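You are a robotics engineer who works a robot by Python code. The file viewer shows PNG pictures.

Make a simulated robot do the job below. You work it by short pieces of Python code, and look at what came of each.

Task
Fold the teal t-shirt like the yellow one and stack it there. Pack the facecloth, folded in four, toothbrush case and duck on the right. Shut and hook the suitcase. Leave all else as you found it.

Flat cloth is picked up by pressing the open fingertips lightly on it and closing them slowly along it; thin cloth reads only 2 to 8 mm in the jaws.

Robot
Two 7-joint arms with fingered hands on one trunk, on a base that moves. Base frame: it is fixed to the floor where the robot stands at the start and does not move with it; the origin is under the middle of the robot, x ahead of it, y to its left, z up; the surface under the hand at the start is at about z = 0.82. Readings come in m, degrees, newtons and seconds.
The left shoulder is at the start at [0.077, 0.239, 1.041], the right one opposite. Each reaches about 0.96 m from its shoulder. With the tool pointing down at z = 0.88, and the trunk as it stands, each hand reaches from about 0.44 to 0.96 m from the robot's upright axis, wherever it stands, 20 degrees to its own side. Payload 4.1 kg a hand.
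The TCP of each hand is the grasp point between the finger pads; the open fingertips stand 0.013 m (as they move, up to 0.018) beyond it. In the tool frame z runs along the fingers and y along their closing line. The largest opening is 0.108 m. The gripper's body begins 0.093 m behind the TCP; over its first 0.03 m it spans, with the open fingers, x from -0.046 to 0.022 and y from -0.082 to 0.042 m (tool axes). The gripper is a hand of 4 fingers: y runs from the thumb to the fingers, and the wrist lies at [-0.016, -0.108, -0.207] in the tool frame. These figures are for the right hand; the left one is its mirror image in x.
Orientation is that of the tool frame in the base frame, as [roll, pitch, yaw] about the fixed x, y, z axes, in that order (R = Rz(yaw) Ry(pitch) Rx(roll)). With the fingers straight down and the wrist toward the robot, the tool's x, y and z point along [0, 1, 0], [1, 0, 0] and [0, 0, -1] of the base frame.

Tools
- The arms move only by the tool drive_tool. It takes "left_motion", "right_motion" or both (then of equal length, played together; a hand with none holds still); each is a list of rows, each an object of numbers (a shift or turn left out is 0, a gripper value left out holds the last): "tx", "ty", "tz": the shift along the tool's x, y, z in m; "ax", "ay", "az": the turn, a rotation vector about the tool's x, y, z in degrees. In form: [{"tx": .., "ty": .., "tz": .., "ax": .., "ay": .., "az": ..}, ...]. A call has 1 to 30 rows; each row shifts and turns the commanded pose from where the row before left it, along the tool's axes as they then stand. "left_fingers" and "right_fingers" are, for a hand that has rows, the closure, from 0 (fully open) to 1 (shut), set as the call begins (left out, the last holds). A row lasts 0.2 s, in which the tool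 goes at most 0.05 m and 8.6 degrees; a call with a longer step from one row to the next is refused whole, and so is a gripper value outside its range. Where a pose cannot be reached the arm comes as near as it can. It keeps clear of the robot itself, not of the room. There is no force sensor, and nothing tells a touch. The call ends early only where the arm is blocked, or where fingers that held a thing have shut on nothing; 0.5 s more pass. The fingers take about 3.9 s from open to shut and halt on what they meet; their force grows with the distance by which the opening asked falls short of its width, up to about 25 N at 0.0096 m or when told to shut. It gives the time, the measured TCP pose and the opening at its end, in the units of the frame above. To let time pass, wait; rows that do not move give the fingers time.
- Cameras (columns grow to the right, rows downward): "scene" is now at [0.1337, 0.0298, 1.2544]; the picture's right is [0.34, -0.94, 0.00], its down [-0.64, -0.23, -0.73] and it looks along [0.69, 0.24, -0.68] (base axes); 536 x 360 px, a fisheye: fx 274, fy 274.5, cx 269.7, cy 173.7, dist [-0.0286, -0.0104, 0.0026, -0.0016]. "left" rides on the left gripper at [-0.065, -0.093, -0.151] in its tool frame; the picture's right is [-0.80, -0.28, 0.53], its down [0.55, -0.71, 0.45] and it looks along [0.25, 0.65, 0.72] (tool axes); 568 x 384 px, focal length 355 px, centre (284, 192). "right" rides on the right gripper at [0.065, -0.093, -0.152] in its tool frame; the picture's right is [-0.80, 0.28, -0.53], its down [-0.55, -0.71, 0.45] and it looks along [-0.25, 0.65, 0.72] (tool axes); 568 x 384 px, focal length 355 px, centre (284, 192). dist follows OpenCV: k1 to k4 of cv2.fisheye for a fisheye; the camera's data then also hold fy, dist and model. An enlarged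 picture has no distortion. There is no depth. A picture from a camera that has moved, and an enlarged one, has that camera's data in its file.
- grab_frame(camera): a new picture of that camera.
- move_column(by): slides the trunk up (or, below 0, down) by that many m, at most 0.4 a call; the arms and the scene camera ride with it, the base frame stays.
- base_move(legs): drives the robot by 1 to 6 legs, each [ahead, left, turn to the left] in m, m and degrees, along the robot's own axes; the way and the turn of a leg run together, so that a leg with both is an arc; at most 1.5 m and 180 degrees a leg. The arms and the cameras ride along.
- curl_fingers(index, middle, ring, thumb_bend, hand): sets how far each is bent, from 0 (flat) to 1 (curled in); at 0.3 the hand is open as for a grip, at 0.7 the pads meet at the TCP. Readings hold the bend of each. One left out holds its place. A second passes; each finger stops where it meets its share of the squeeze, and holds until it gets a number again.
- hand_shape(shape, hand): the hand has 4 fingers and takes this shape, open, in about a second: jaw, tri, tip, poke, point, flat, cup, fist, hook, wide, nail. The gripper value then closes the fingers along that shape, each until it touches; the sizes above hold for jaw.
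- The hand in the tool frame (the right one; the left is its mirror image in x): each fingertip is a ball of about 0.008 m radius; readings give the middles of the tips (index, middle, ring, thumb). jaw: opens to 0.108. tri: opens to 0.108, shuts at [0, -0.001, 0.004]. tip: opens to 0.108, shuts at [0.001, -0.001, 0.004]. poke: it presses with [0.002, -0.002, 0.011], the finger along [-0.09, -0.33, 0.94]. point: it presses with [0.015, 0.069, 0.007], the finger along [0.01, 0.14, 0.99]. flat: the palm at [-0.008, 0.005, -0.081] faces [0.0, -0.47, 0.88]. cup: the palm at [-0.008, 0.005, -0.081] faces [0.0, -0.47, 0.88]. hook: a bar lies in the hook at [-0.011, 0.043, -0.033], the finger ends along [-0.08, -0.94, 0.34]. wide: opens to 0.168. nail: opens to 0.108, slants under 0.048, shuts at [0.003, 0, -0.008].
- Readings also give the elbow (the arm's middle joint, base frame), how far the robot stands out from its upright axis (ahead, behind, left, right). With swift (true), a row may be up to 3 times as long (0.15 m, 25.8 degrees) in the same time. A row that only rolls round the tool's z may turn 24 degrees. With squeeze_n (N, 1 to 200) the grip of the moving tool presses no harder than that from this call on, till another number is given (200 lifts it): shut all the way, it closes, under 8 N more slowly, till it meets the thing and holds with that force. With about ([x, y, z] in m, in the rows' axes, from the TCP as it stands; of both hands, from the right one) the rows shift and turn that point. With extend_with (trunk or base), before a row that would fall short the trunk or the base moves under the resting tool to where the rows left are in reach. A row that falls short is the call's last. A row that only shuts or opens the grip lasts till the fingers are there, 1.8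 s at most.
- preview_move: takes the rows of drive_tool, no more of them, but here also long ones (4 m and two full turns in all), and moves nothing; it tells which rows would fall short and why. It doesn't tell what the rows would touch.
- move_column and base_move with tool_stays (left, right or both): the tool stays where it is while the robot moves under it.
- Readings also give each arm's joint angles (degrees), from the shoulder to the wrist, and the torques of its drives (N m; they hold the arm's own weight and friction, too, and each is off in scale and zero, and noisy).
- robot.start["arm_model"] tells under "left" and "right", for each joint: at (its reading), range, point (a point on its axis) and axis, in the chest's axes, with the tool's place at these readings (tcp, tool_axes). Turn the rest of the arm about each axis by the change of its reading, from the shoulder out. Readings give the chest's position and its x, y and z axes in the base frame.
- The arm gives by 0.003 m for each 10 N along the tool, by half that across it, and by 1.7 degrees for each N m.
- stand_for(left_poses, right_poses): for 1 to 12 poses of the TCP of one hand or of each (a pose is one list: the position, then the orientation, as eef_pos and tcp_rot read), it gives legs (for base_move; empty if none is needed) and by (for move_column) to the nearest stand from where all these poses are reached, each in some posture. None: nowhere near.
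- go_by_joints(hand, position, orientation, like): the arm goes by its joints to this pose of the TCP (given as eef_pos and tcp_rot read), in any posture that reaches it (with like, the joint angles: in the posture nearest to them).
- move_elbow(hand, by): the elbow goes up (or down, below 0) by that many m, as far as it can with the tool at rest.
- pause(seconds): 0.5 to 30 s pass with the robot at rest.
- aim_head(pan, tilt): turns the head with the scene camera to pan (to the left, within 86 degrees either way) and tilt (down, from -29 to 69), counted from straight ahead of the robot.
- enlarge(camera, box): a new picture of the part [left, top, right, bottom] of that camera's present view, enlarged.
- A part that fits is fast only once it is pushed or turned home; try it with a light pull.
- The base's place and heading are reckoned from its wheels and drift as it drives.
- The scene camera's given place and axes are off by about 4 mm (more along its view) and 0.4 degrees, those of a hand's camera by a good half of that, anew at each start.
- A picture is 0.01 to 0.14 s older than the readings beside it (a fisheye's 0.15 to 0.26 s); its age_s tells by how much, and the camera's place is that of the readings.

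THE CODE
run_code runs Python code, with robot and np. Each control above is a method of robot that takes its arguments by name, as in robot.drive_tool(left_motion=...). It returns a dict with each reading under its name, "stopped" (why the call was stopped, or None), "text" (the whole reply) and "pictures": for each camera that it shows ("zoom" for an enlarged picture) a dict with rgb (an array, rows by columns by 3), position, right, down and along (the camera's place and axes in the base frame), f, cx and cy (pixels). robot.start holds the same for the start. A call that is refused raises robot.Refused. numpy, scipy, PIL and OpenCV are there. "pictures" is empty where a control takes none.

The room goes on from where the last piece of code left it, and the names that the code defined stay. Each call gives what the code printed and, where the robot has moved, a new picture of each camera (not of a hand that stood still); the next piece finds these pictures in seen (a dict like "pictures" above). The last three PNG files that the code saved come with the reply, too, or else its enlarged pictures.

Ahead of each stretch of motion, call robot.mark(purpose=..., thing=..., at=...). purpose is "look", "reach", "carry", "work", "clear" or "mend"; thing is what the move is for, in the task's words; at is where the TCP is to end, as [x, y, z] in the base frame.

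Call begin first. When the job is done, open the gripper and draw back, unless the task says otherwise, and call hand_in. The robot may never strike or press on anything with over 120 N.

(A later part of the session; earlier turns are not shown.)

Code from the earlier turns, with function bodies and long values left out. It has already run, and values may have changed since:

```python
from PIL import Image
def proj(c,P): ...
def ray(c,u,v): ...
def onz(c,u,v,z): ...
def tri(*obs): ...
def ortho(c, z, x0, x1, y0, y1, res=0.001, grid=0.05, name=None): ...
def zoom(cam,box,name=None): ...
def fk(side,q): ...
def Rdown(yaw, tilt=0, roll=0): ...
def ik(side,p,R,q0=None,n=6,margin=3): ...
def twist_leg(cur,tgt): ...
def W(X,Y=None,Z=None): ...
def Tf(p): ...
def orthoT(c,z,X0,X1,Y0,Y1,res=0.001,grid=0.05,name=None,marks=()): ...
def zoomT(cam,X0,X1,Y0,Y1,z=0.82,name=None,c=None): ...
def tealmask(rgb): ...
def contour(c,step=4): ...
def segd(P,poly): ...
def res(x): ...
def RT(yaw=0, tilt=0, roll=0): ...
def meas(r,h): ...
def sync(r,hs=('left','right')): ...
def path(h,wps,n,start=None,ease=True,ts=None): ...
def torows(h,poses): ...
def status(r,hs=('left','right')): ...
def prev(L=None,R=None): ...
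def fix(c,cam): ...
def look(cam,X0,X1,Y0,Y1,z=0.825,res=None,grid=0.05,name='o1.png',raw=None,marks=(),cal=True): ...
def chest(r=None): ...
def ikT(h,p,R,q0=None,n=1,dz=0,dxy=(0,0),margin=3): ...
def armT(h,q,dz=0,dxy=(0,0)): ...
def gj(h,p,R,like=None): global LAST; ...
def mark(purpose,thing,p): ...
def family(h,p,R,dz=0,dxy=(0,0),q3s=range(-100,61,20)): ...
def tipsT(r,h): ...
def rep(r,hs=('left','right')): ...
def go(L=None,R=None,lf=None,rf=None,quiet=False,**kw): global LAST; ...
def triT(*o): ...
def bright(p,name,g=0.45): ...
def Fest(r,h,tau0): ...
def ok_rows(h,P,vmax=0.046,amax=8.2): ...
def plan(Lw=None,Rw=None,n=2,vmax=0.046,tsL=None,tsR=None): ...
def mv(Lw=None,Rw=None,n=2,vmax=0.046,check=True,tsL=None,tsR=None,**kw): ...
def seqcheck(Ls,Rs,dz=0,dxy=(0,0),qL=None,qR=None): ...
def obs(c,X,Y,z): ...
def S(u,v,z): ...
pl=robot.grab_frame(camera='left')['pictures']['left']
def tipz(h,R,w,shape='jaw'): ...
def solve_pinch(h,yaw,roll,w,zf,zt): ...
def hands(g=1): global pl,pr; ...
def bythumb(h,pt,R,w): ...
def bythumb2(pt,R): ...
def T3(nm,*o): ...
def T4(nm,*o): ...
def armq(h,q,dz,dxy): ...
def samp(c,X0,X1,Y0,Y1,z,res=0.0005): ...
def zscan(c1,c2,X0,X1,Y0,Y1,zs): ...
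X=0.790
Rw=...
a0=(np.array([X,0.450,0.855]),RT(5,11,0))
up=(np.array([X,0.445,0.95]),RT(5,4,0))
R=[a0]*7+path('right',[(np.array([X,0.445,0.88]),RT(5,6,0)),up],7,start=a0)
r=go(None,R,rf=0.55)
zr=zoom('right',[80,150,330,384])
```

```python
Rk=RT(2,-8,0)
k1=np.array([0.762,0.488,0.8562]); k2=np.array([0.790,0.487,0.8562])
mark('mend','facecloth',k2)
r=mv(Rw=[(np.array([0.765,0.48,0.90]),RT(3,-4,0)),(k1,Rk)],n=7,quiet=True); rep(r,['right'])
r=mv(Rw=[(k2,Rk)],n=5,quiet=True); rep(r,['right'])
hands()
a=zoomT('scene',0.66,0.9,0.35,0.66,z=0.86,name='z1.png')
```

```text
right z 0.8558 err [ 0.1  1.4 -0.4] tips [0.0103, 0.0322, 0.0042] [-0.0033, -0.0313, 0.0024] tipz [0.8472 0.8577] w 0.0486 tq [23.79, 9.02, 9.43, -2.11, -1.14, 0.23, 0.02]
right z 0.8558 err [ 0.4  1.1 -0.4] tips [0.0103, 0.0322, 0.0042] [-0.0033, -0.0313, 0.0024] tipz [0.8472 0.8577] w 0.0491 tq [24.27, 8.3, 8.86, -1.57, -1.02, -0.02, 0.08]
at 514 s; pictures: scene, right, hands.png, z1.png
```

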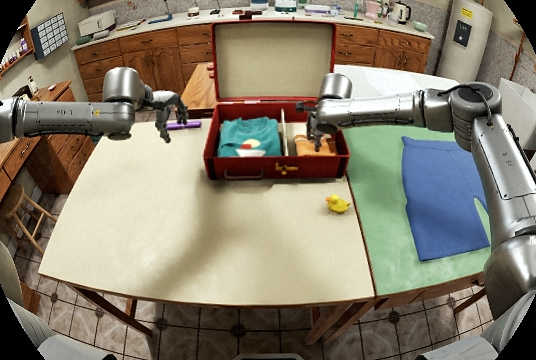

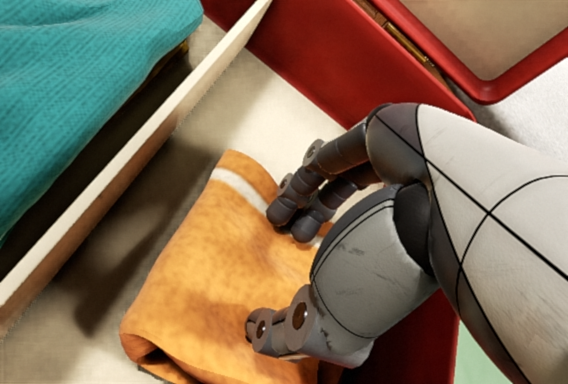

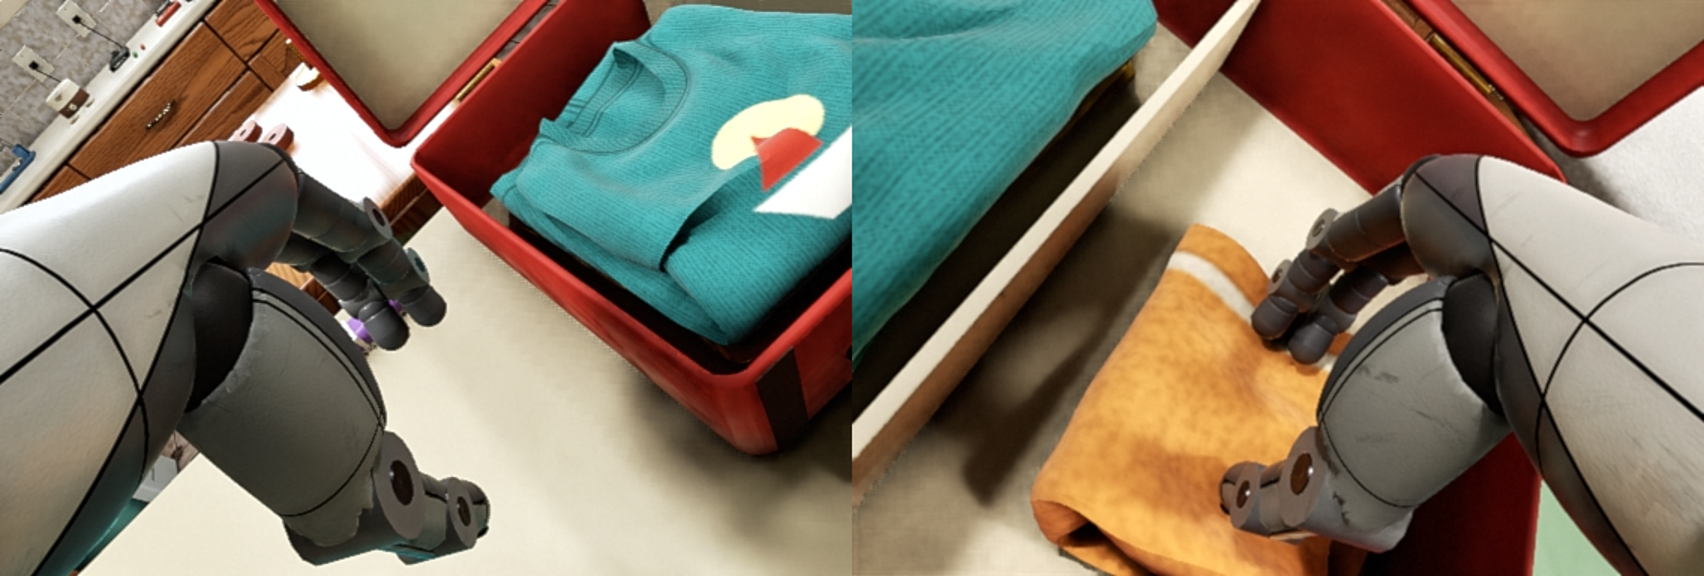

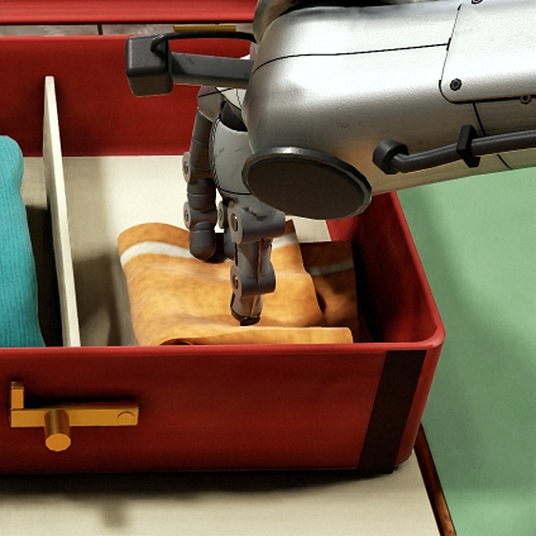

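```python
hc=np.array([0.326,0.600,0.895])
mark('reach','toothbrush case',hc)
Rw=[(np.array([0.79,0.485,0.885]),RT(3,-4,0)),(np.array([0.795,0.445,0.955]),RT(5,4,0))]
Lw=[(np.array([0.35,0.54,0.94]),RT(-4,10,0)),(hc,RT(4,12,0))]
r=mv(Lw,Rw,n=9,lf=0.42)
zr=zoom('right',[80,150,330,384]); orthoT(zr,0.84,0.68,0.88,0.37,0.60,0.23/800,0.02,'o3.png',())
hands()
a=zoomT('scene',0.66,0.9,0.35,0.66,z=0.86,name='z1.png')
```

```text
t 516.8 stopped None chest 1.17
  left T [0.3257 0.6006 0.8948] err [-0.3  0.6 -0.2] rot [-0.1 -0.1 -0. ] w 0.0618 elbow [0.23 0.13 1.18] q [80.8, 47.8, -102.8, 64.0, 50.8, -28.5, 73.9]
  right T [0.7958 0.4464 0.9546] err [ 0.8  1.4 -0.4] rot [ 0.  -0.1  0.1] w 0.0489 elbow [1.08 0.12 1.25] q [89.8, 55.3, -98.9, 104.8, 48.6, -52.6, 85.0]
at 517 s; pictures: scene, right, left, o3.png, hands.png, z1.png
```

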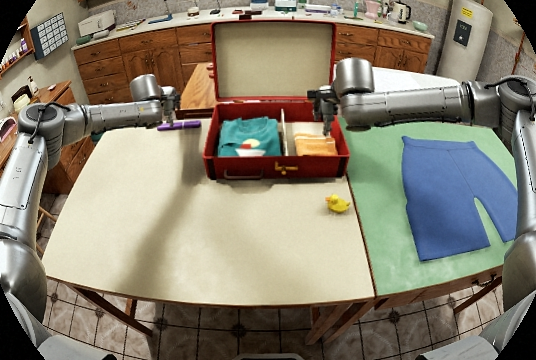

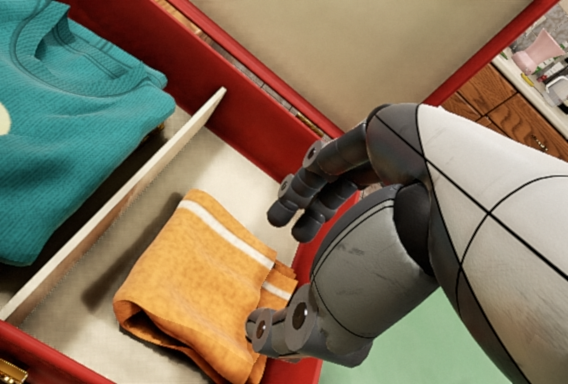

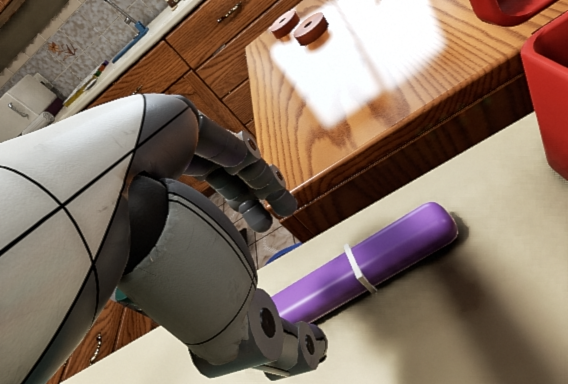

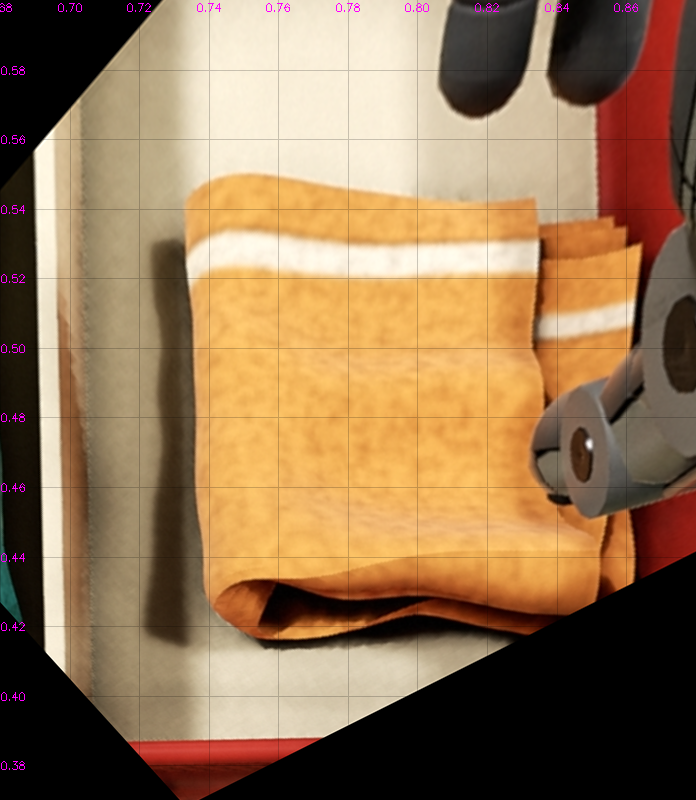

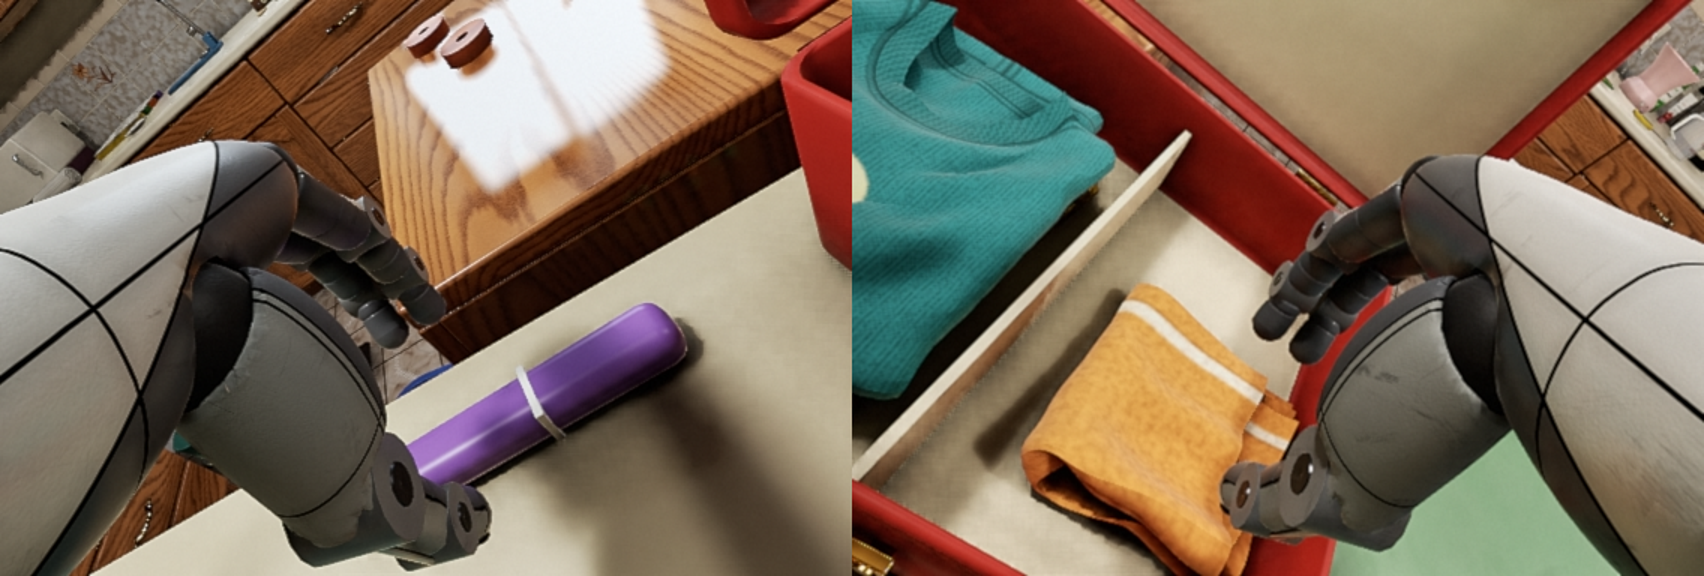

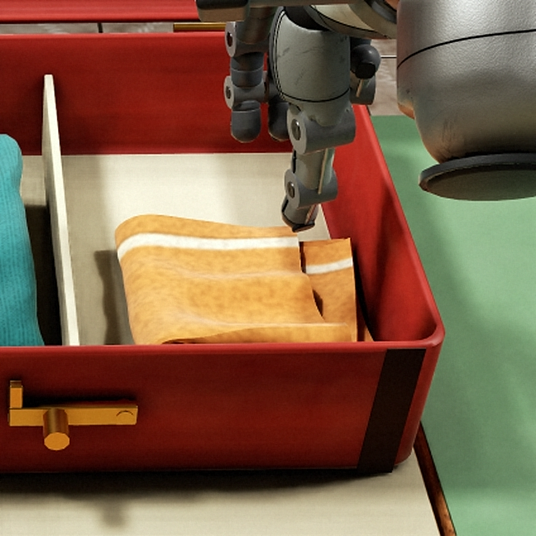

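```python
pc=fix(zoomT('scene',0.22,0.43,0.57,0.66,z=0.835,name='z1.png'),'scene')
zl=zoom('left',[260,180,480,340],'z2.png')
orthoT(pc,0.833,0.22,0.44,0.55,0.68,0.22/800,0.02,'o1.png',())
orthoT(zl,0.833,0.22,0.44,0.55,0.68,0.22/800,0.02,'o2.png',())
Image.fromarray(np.vstack([np.array(Image.open('o1.png')),np.array(Image.open('o2.png'))])).save('o3.png')
Image.fromarray(np.hstack([np.array(Image.open('z1.png').resize((768,768))),np.array(Image.open('z2.png').resize((1136,768)))])).save('z3.png')
Image.open('o3.png').save('o4.png')
```

```text
at 517 s; pictures: o3.png, z3.png, o4.png
```

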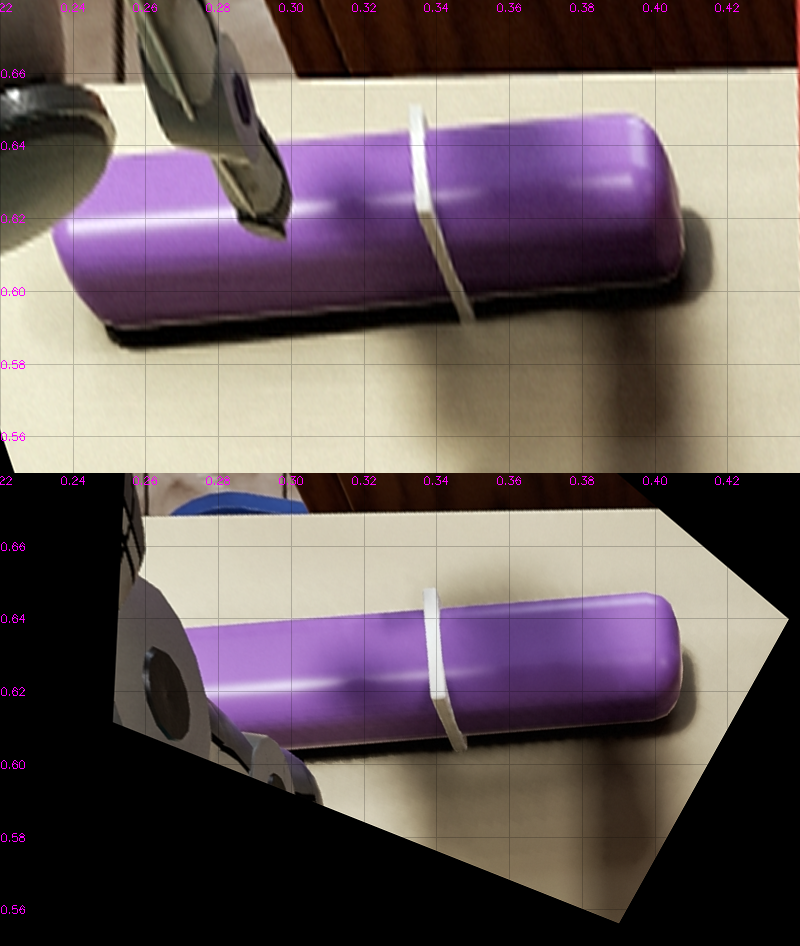

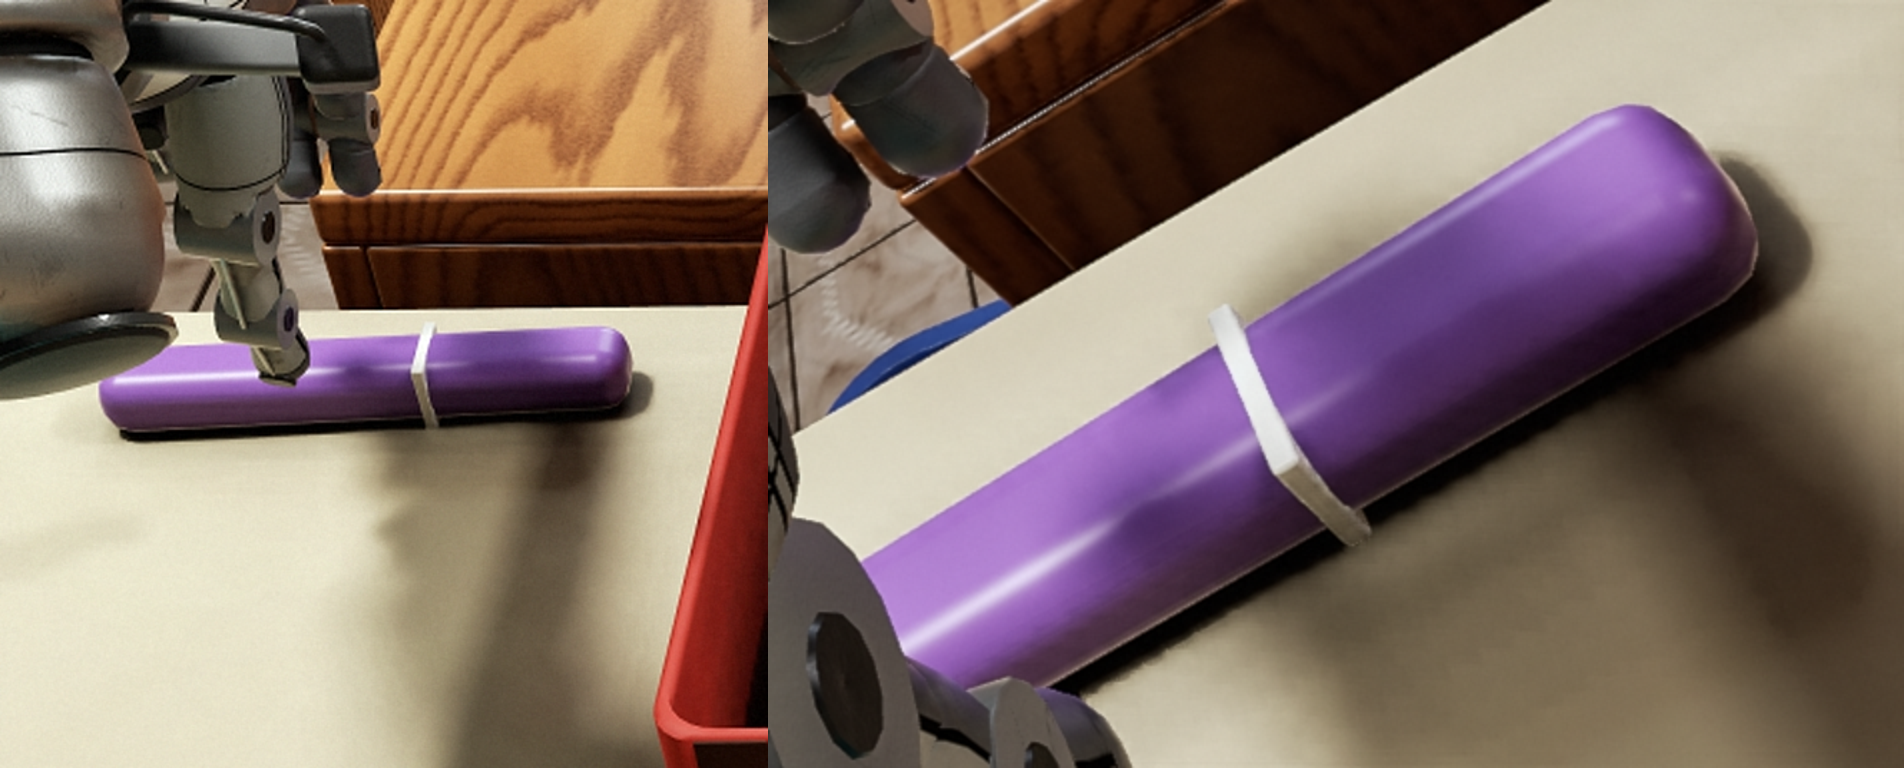

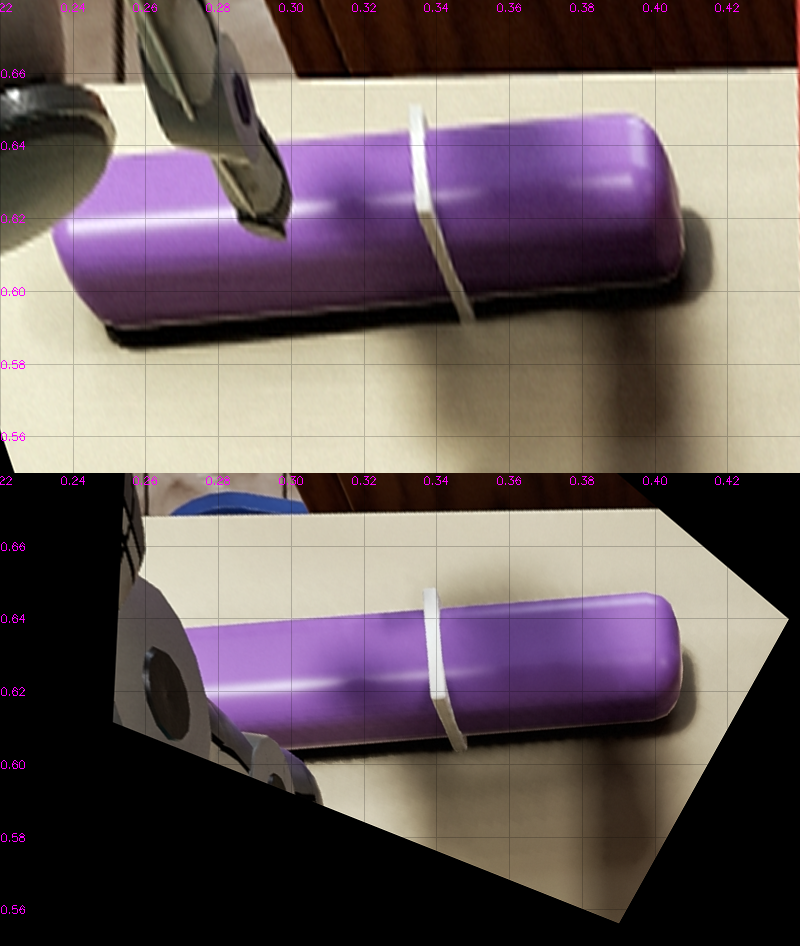

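```python
k=768/536
print(triT((pc,421/k,368/k),(zl,(1290-768)/2,470/2)),triT((pc,429/k,324/k),(zl,(1222-768)/2,310/2)),triT((pc,434/k,426/k),(zl,(1362-768)/2,542/2)))
for roll in (0,8):
    Rg=RT(4.3,4,roll); Rq=RT(-88,4,roll)
    Lw=[(np.array([0.324,0.622,0.838]),Rg),(np.array([0.33,0.58,0.95]),Rg),(np.array([0.53,0.48,0.98]),RT(-45,4,roll)),(np.array([0.765,0.462,0.95]),Rq),(np.array([0.765,0.462,0.862]),Rq)]
    L,_=plan(Lw,None,25); prev(L)
```

```text
(array([0.3436, 0.6104, 0.843 ]), [0.0003, 0.0003]) (array([0.3393, 0.6414, 0.8392]), [0.0015, 0.0015]) (array([0.3424, 0.6118, 0.8193]), [0.0007, 0.0007])
every row is in reach
left fingertips at the last pose, as now bent (base frame): [[1.31, 0.295, 0.861], [1.311, 0.313, 0.861], [1.261, 0.333, 0.921], [1.234, 0.312, 0.856]]
every row is in reach
left fingertips at the last pose, as now bent (base frame): [[1.31, 0.295, 0.859], [1.311, 0.312, 0.862], [1.261, 0.325, 0.924], [1.234, 0.312, 0.857]]
at 517 s; pictures: scene
```

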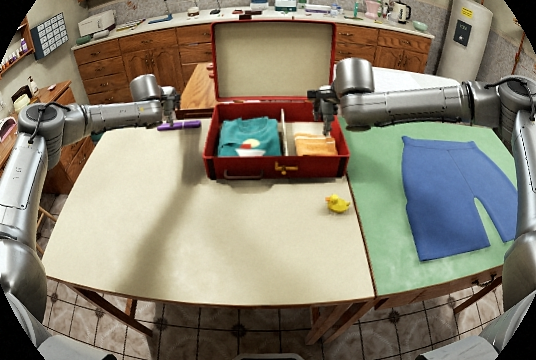

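```python
Rg=RT(4.3,3,0); g=np.array([0.323,0.6232,0.8372])
mark('reach','toothbrush case',g)
Lw=[(g+[0,-0.002,0.03],RT(4.3,5,0)),(g,Rg)]
Rw=[(np.array([0.805,0.35,0.955]),RT(2,2,0)),(np.array([0.813,0.264,0.905]),RT(-3,0,0))]
r=mv(Lw,Rw,n=9,lf=0.52,rf=0.55)
rep(r,['left']); print(tipsT(r,'left').round(4))
zl=zoom('left',[200,150,480,384],'z2.png')
r=go([(g,Rg)]*6,None,lf=1.0,squeeze_n=10)
rep(r,['left']); print(tipsT(r,'left').round(4))
hands()
```

```text
Traceback (most recent call last):
  File "code190", line 5, in <module>
    r=mv(Lw,Rw,n=9,lf=0.52,rf=0.55)
  File "code85", line 17, in mv
    if 'every row' not in t: raise RuntimeError(t)
                             ^^^^^^^^^^^^^^^^^^^^^
RuntimeError: left hand would fall short: row 8 (row 8: the arm is stretched; short by 0.007 m and 0.0 degrees; the last pose is in reach with the trunk moved by -0.05 m; with extend_with the robot looks for a place from which the rows are in reach)
left fingertips at the last pose, as now bent (base frame): [[0.855, 0.543, 0.835], [0.837, 0.543, 0.835], [0.819, 0.494, 0.897], [0.841, 0.466, 0.832]]
right fingertips at the last pose, as now bent (base frame): [[1.299, 0.137, 0.901], [1.317, 0.136, 0.901], [1.329, 0.095, 0.965], [1.302, 0.073, 0.902]]
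at 517 s; pictures: scene
```

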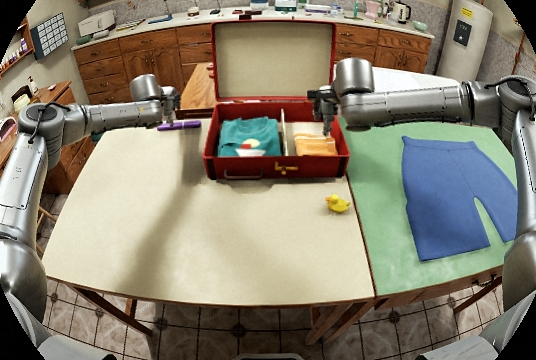

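```python
Rg=RT(4.3,7.5,0); g=np.array([0.323,0.6225,0.8376])
Lw=[(g+[0,-0.003,0.03],RT(4.3,9,0)),(g,Rg)]
r=mv(Lw,Rw,n=9,lf=0.52,rf=0.55)
rep(r,['left']); print(tipsT(r,'left').round(4))
zl=zoom('left',[200,150,480,384],'z2.png')
```

```text
t 519.8 stopped None chest 1.171
  left T [0.3231 0.6251 0.8378] err [0.1 2.6 0.2] rot [ 0.1 -0.   0.2] w 0.0518 elbow [0.31 0.16 1.13] q [78.0, 33.9, -103.1, 39.3, 79.5, -25.8, 45.4]
  right T [0.814  0.2657 0.905 ] err [1.  1.7 0. ] rot [ 0.1  0.1 -0.1] w 0.0489 elbow [1.14 0.08 1.23] q [83.8, 64.2, -102.8, 135.8, 34.8, -71.6, 109.4]
left z 0.8378 err [0.1 2.6 0.2] tips [-0.0082, 0.0334, 0.0041] [0.0031, -0.0344, 0.0031] tipz [0.838  0.8303] w 0.0518 tq [18.88, 8.04, 3.14, -3.13, -0.49, 0.5, -0.02]
[[0.3289 0.6593 0.838 ]
 [0.3113 0.6589 0.8373]
 [0.2969 0.6075 0.8967]
 [0.3225 0.5913 0.8303]]
at 520 s; pictures: scene, right, left, z2.png
```

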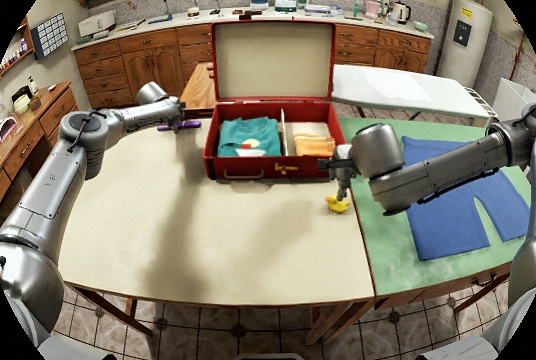

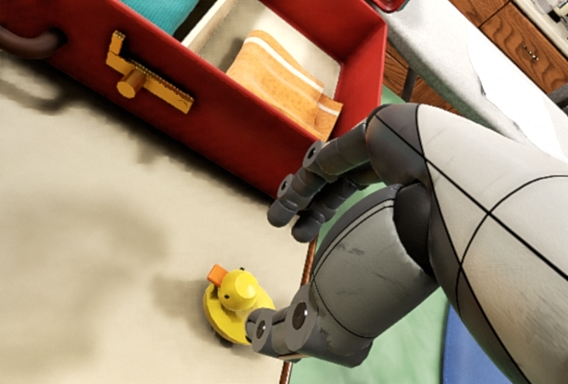

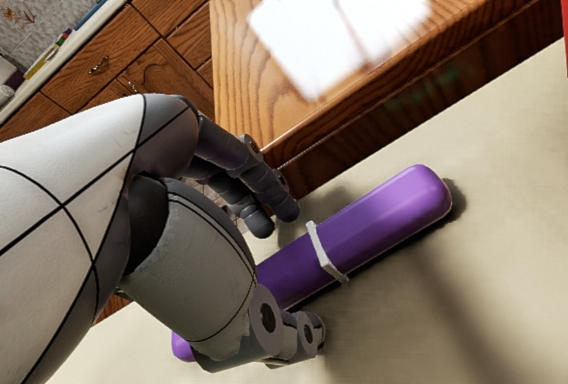

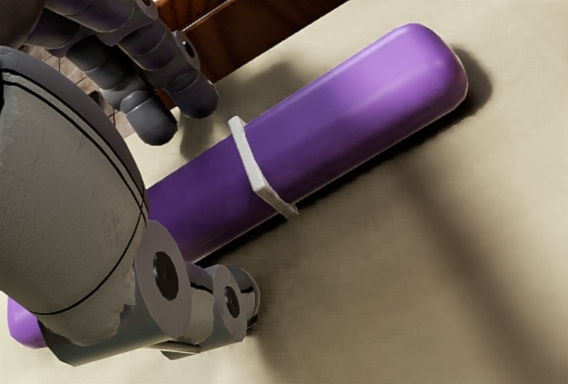

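```python
g2=g+[0,-0.001,-0.0008]
r=go([(g2,Rg)]*7,None,lf=1.0,squeeze_n=10)
rep(r,['left']); print(tipsT(r,'left').round(4))
mark('carry','toothbrush case',(0.775,0.462,0.862))
r=mv([(np.array([0.323,0.612,0.88]),Rg)],n=4)
rep(r,['left'])
hands()
```

```text
t 522.4 stopped None chest 1.171
  left T [0.3232 0.6215 0.8365] err [ 0.2  0.  -0.3] rot [ 0.  -0.   0.2] w 0.024 elbow [0.3  0.15 1.14] q [78.8, 35.3, -106.2, 42.6, 77.4, -24.5, 50.4]
left z 0.8365 err [ 0.2  0.  -0.3] tips [-0.0084, 0.0171, 0.004] [0.0012, -0.0217, 0.0035] tipz [0.8348 0.8302] w 0.024 tq [19.66, 9.67, 3.47, -4.34, -0.7, 0.67, 0.0]
[[0.3303 0.6396 0.8348]
 [0.3131 0.6385 0.8342]
 [0.298  0.6038 0.9048]
 [0.3235 0.6004 0.8302]]
t 524.5 stopped None chest 1.171
  left T [0.3233 0.6122 0.8801] err [0.3 0.2 0.1] rot [ 0.  -0.   0.1] w 0.024 elbow [0.27 0.15 1.18] q [82.5, 41.9, -105.8, 53.8, 70.7, -27.8, 57.7]
left z 0.8801 err [0.3 0.2 0.1] tips [-0.0084, 0.0171, 0.004] [0.0012, -0.0217, 0.0035] tipz [0.8784 0.8738] w 0.024 tq [19.99, 10.0, 4.67, -4.1, -0.86, 0.51, 0.05]
at 524 s; pictures: scene, left, hands.png
```

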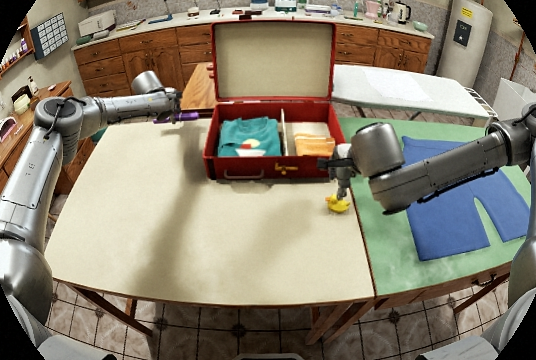

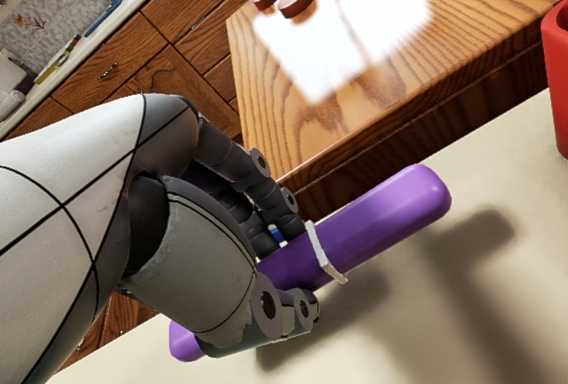

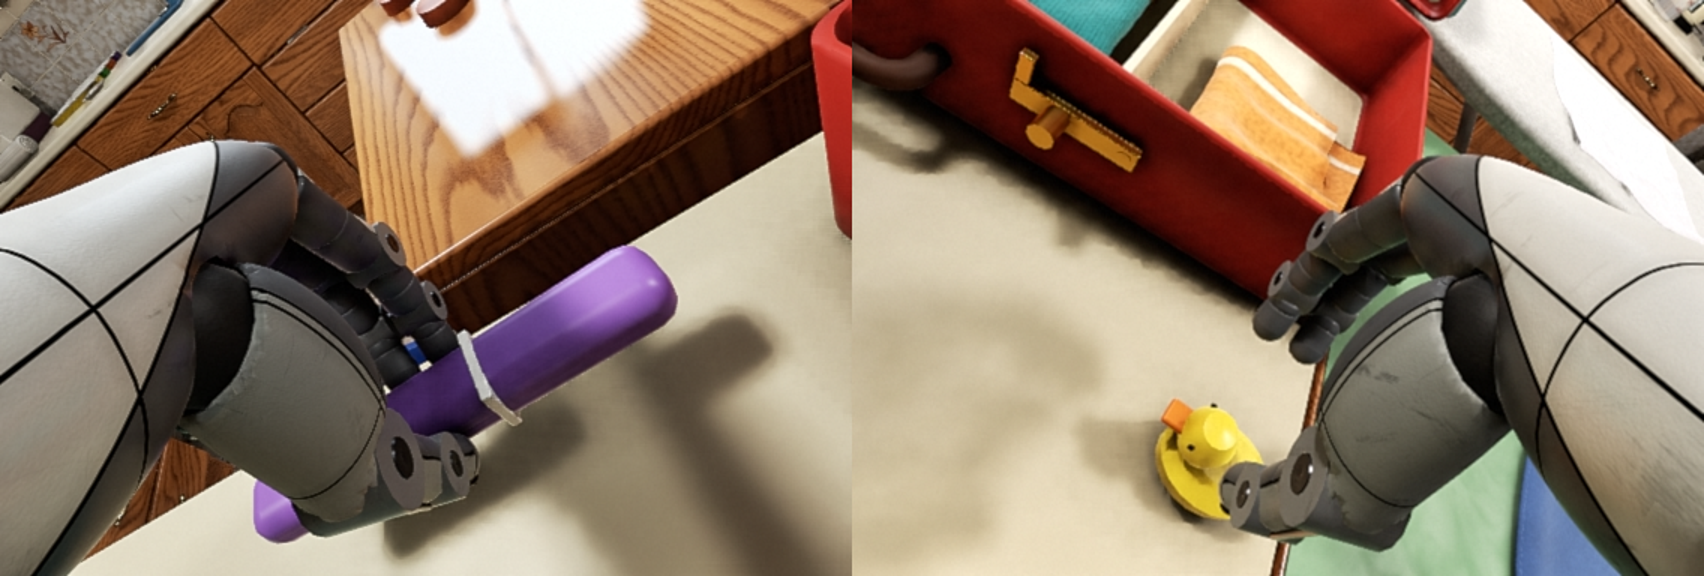

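```python
Rq=RT(-88.5,7.5,0); pp=np.array([0.782,0.472,0.861])
Lw=[(np.array([0.345,0.56,0.95]),RT(-8,7.5,0)),(np.array([0.55,0.485,0.975]),RT(-50,7.5,0)),(np.array([0.765,0.472,0.95]),RT(-86,7.5,0)),(pp+[0,0,0.035],Rq),(pp,Rq)]
r=mv(Lw,n=24)
rep(r,['left'])
hands()
a=zoomT('scene',0.66,0.9,0.35,0.66,z=0.86,name='z1.png')
```

```text
Traceback (most recent call last):
  File "code193", line 3, in <module>
    r=mv(Lw,n=24)
  File "code85", line 17, in mv
    if 'every row' not in t: raise RuntimeError(t)
                             ^^^^^^^^^^^^^^^^^^^^^
RuntimeError: left hand would fall short: row 21, 22, 24 (row 21: the arm is stretched; short by 0.008 m and 0.0 degrees; the last pose is in reach with the trunk moved by -0.15 m; with extend_with the robot looks for a place from which the rows are in reach)
left fingertips at the last pose, as now bent (base frame): [[1.307, 0.305, 0.859], [1.308, 0.323, 0.859], [1.277, 0.342, 0.93], [1.269, 0.317, 0.855]]
at 524 s; pictures: scene
```

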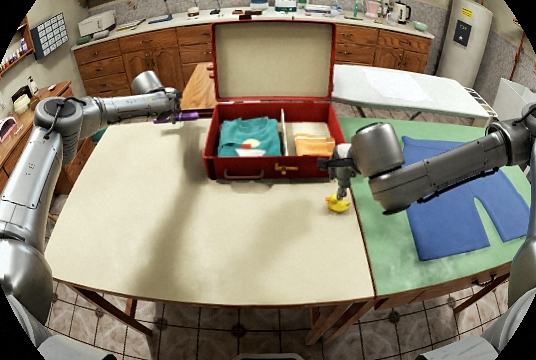

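```python
Rq=RT(-82,9,3); pp=np.array([0.778,0.466,0.862])
Lw=[(np.array([0.345,0.56,0.95]),RT(-8,7.5,0)),(np.array([0.55,0.485,0.975]),RT(-48,8,1)),(np.array([0.76,0.466,0.95]),RT(-80,9,3)),(pp+[0,0,0.035],Rq),(pp,Rq)]
mark('carry','toothbrush case',pp)
r=mv(Lw,n=24)
rep(r,['left'])
hands()
a=zoomT('scene',0.66,0.9,0.35,0.66,z=0.86,name='z1.png')
```

```text
t 529.8 stopped None chest 1.171
  left T [0.7793 0.4661 0.8619] err [ 1.3  0.1 -0.1] rot [ 0.  -0.  -0.4] w 0.0213 elbow [0.45 0.17 1.13] q [81.7, 12.9, -73.6, 47.0, 113.7, -45.6, -48.2]
left z 0.8619 err [ 1.3  0.1 -0.1] tips [-0.0093, 0.0157, 0.0057] [0.0012, -0.0217, 0.0035] tipz [0.8583 0.8551] w 0.0213 tq [18.75, 8.02, 4.65, 0.46, -0.44, 0.43, 0.03]
at 530 s; pictures: scene, left, hands.png, z1.png
```

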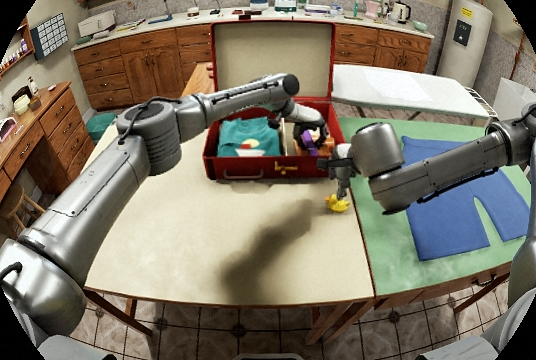

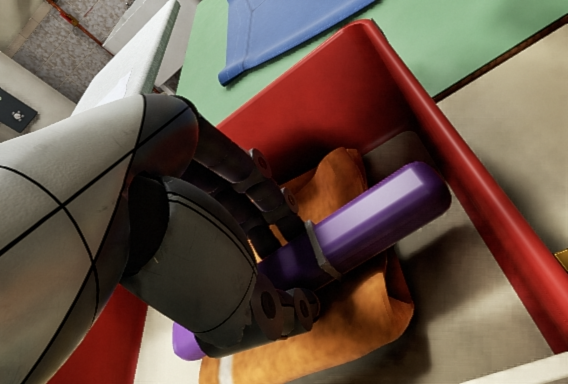

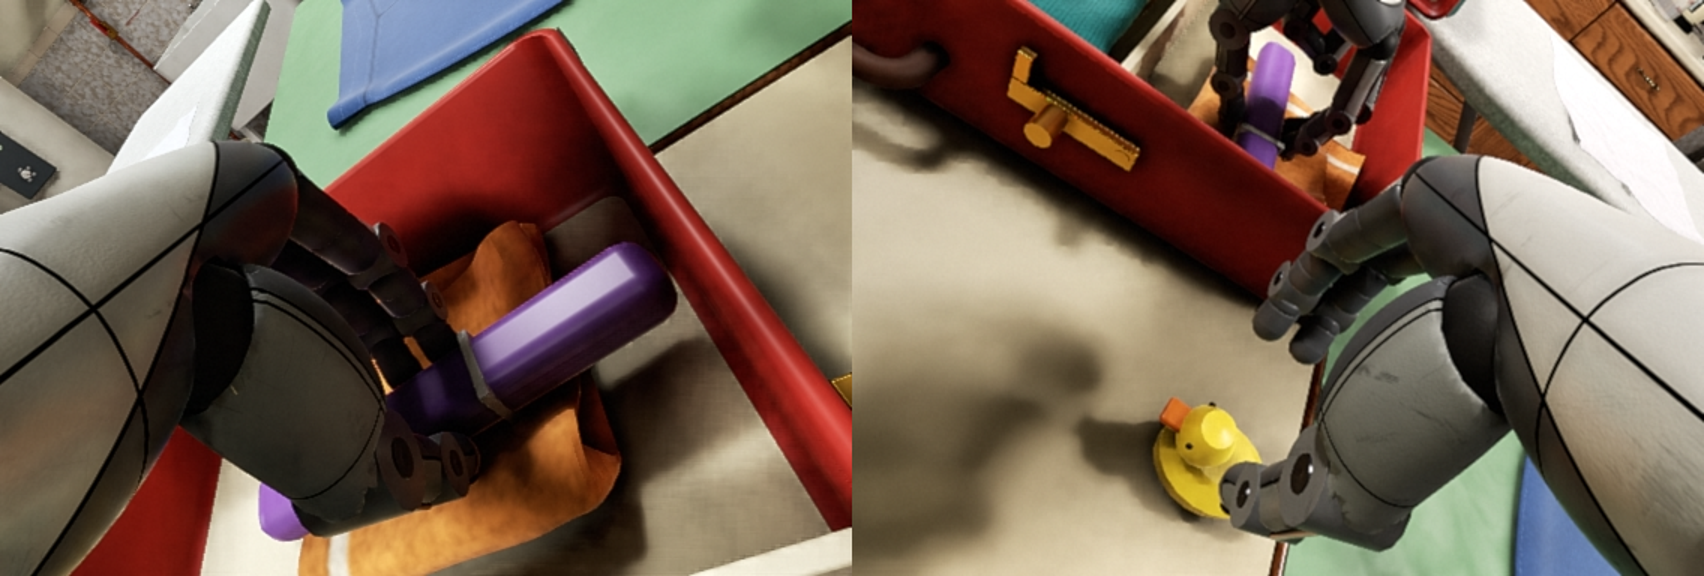

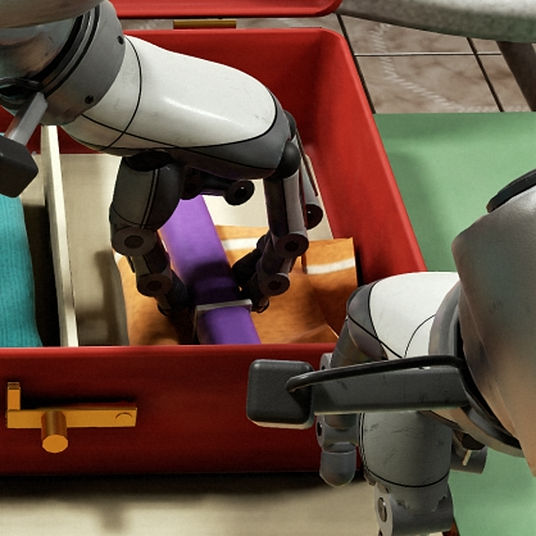

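```python
p0=(pp+[0,0,-0.002],Rq)
aw=np.array([0.56,0.43,1.0])
mark('clear','toothbrush case',aw)
L=[p0]*4+path('left',[(pp+[-0.002,0,0.04],Rq),(np.array([0.74,0.455,0.96]),RT(-76,9,3)),(aw,RT(-45,8,0))],11,start=p0)
prev(L)
r=go(L,None,lf=0.6)
hands()
a=zoomT('scene',0.66,0.9,0.35,0.66,z=0.86,name='z1.png')
zd=zoom('right',[185,245,295,355],'z2.png'); sd=fix(zoomT('scene',0.78,0.87,0.22,0.31,z=0.85,name='z3.png'),'scene')
Image.fromarray(np.hstack([np.array(Image.open('z3.png')),np.array(Image.open('z1.png')),np.pad(np.array(Image.open('z2.png')),((0,152),(0,0),(0,0)))])).save('z4.png')
Image.open('hands.png').save('h2.png')
```

```text
every row is in reach
left fingertips at the last pose, as now bent (base frame): [[1.084, 0.296, 0.997], [1.073, 0.31, 0.998], [1.036, 0.303, 1.069], [1.048, 0.279, 0.993]]
t 533.4 stopped None chest 1.17
  left T [0.5598 0.4298 0.9999] err [-0.2 -0.2 -0.1] rot [ 0.  -0.   0.1] w 0.0429 elbow [0.23 0.11 1.31] q [101.1, 55.1, -107.5, 102.6, 75.4, -21.0, 38.1]
at 533 s; pictures: scene, left, z3.png, z4.png, h2.png
```

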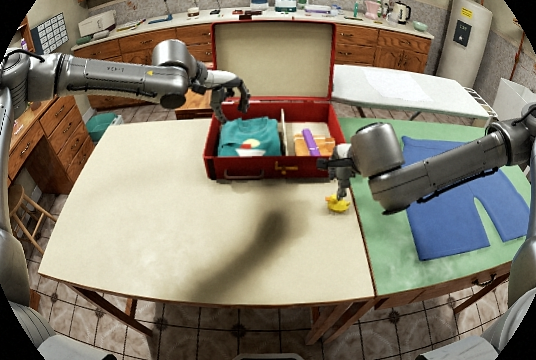

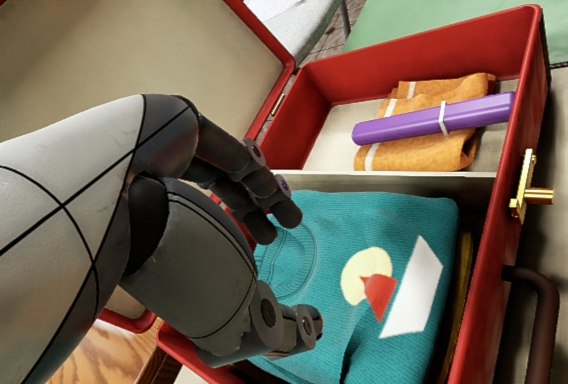

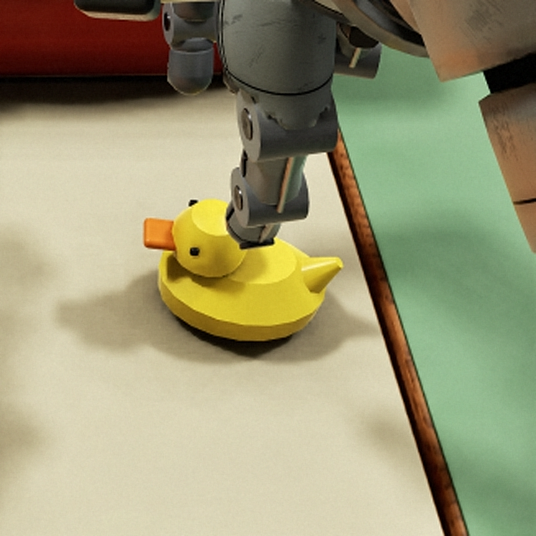

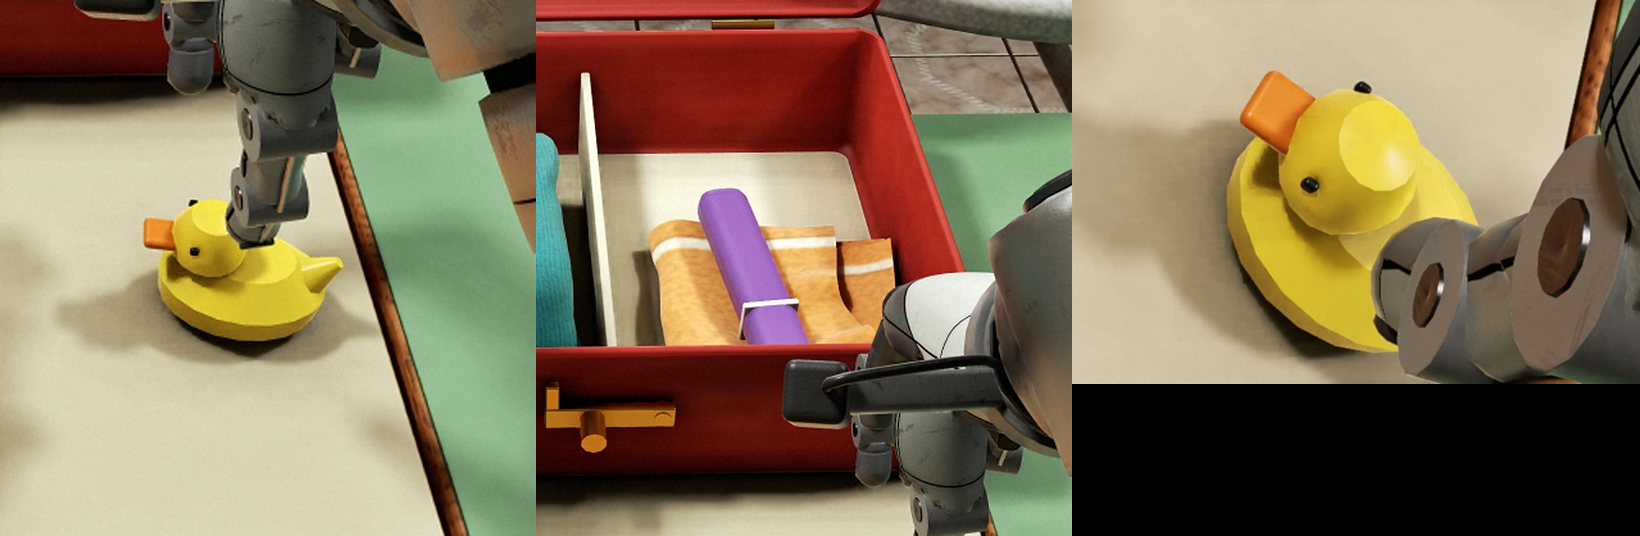

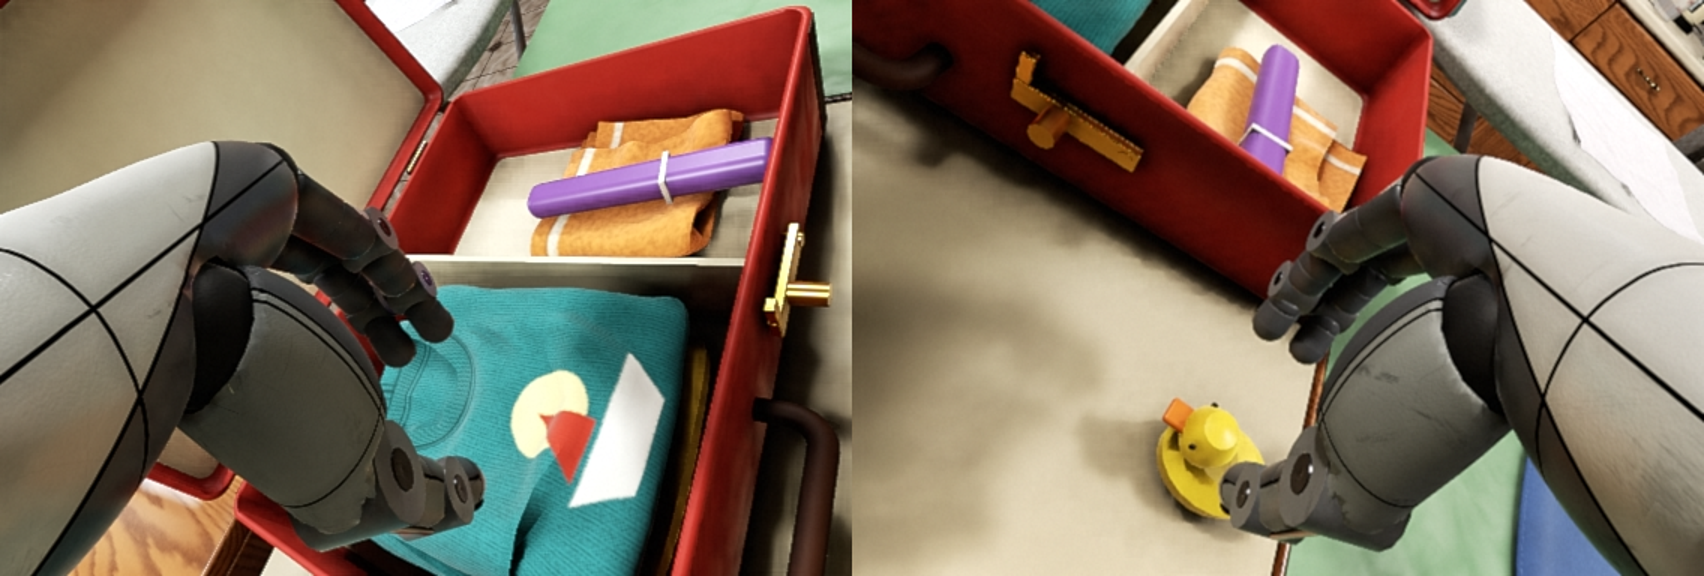

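```python
e1=triT((sd,195,251),(zd,238,186)); e2=triT((sd,193,203),(zd,290,88)); print(e1,e2)
print('beak',triT((sd,145,246),(zd,170,122)),triT((sd,145,221),(zd,198,72)))
print('top centre on z', Tf(onz(zd,307,148,0.866)))
af=fix(a,'scene'); print('case far end',triT((af,720-536,192),(pl,532/1.5,198/1.5)))
for tilt in (0,4,8):
    Rd=RT(-5,tilt,0)
    Rw=[(np.array([0.813,0.266,0.8555]),Rd),(np.array([0.813,0.30,0.97]),Rd),(np.array([0.802,0.56,0.96]),Rd),(np.array([0.802,0.592,0.90]),Rd),(np.array([0.802,0.592,0.862]),Rd)]
    _,R=plan(None,Rw,25); print(tilt); prev(None,R)
```

```text
(array([0.8065, 0.2533, 0.8636]), [0.0004, 0.0004]) (array([0.8085, 0.2723, 0.8655]), [0.0004, 0.0004])
beak (array([0.7926, 0.2607, 0.857 ]), [0.001, 0.001]) (array([0.7937, 0.2706, 0.858 ]), [0.0007, 0.0007])
top centre on z [0.81540788 0.26378467 0.866     ]
case far end (array([0.7664, 0.5446, 0.8659]), [0.0002, 0.0002])
0
every row is in reach
right fingertips at the last pose, as now bent (base frame): [[1.317, 0.465, 0.858], [1.335, 0.463, 0.858], [1.346, 0.421, 0.922], [1.318, 0.401, 0.859]]
4
every row is in reach
right fingertips at the last pose, as now bent (base frame): [[1.317, 0.465, 0.86], [1.335, 0.463, 0.86], [1.345, 0.417, 0.921], [1.318, 0.401, 0.857]]
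8
every row is in reach
right fingertips at the last pose, as now bent (base frame): [[1.317, 0.465, 0.862], [1.335, 0.463, 0.862], [1.345, 0.413, 0.92], [1.318, 0.402, 0.854]]
at 533 s; pictures: scene
```

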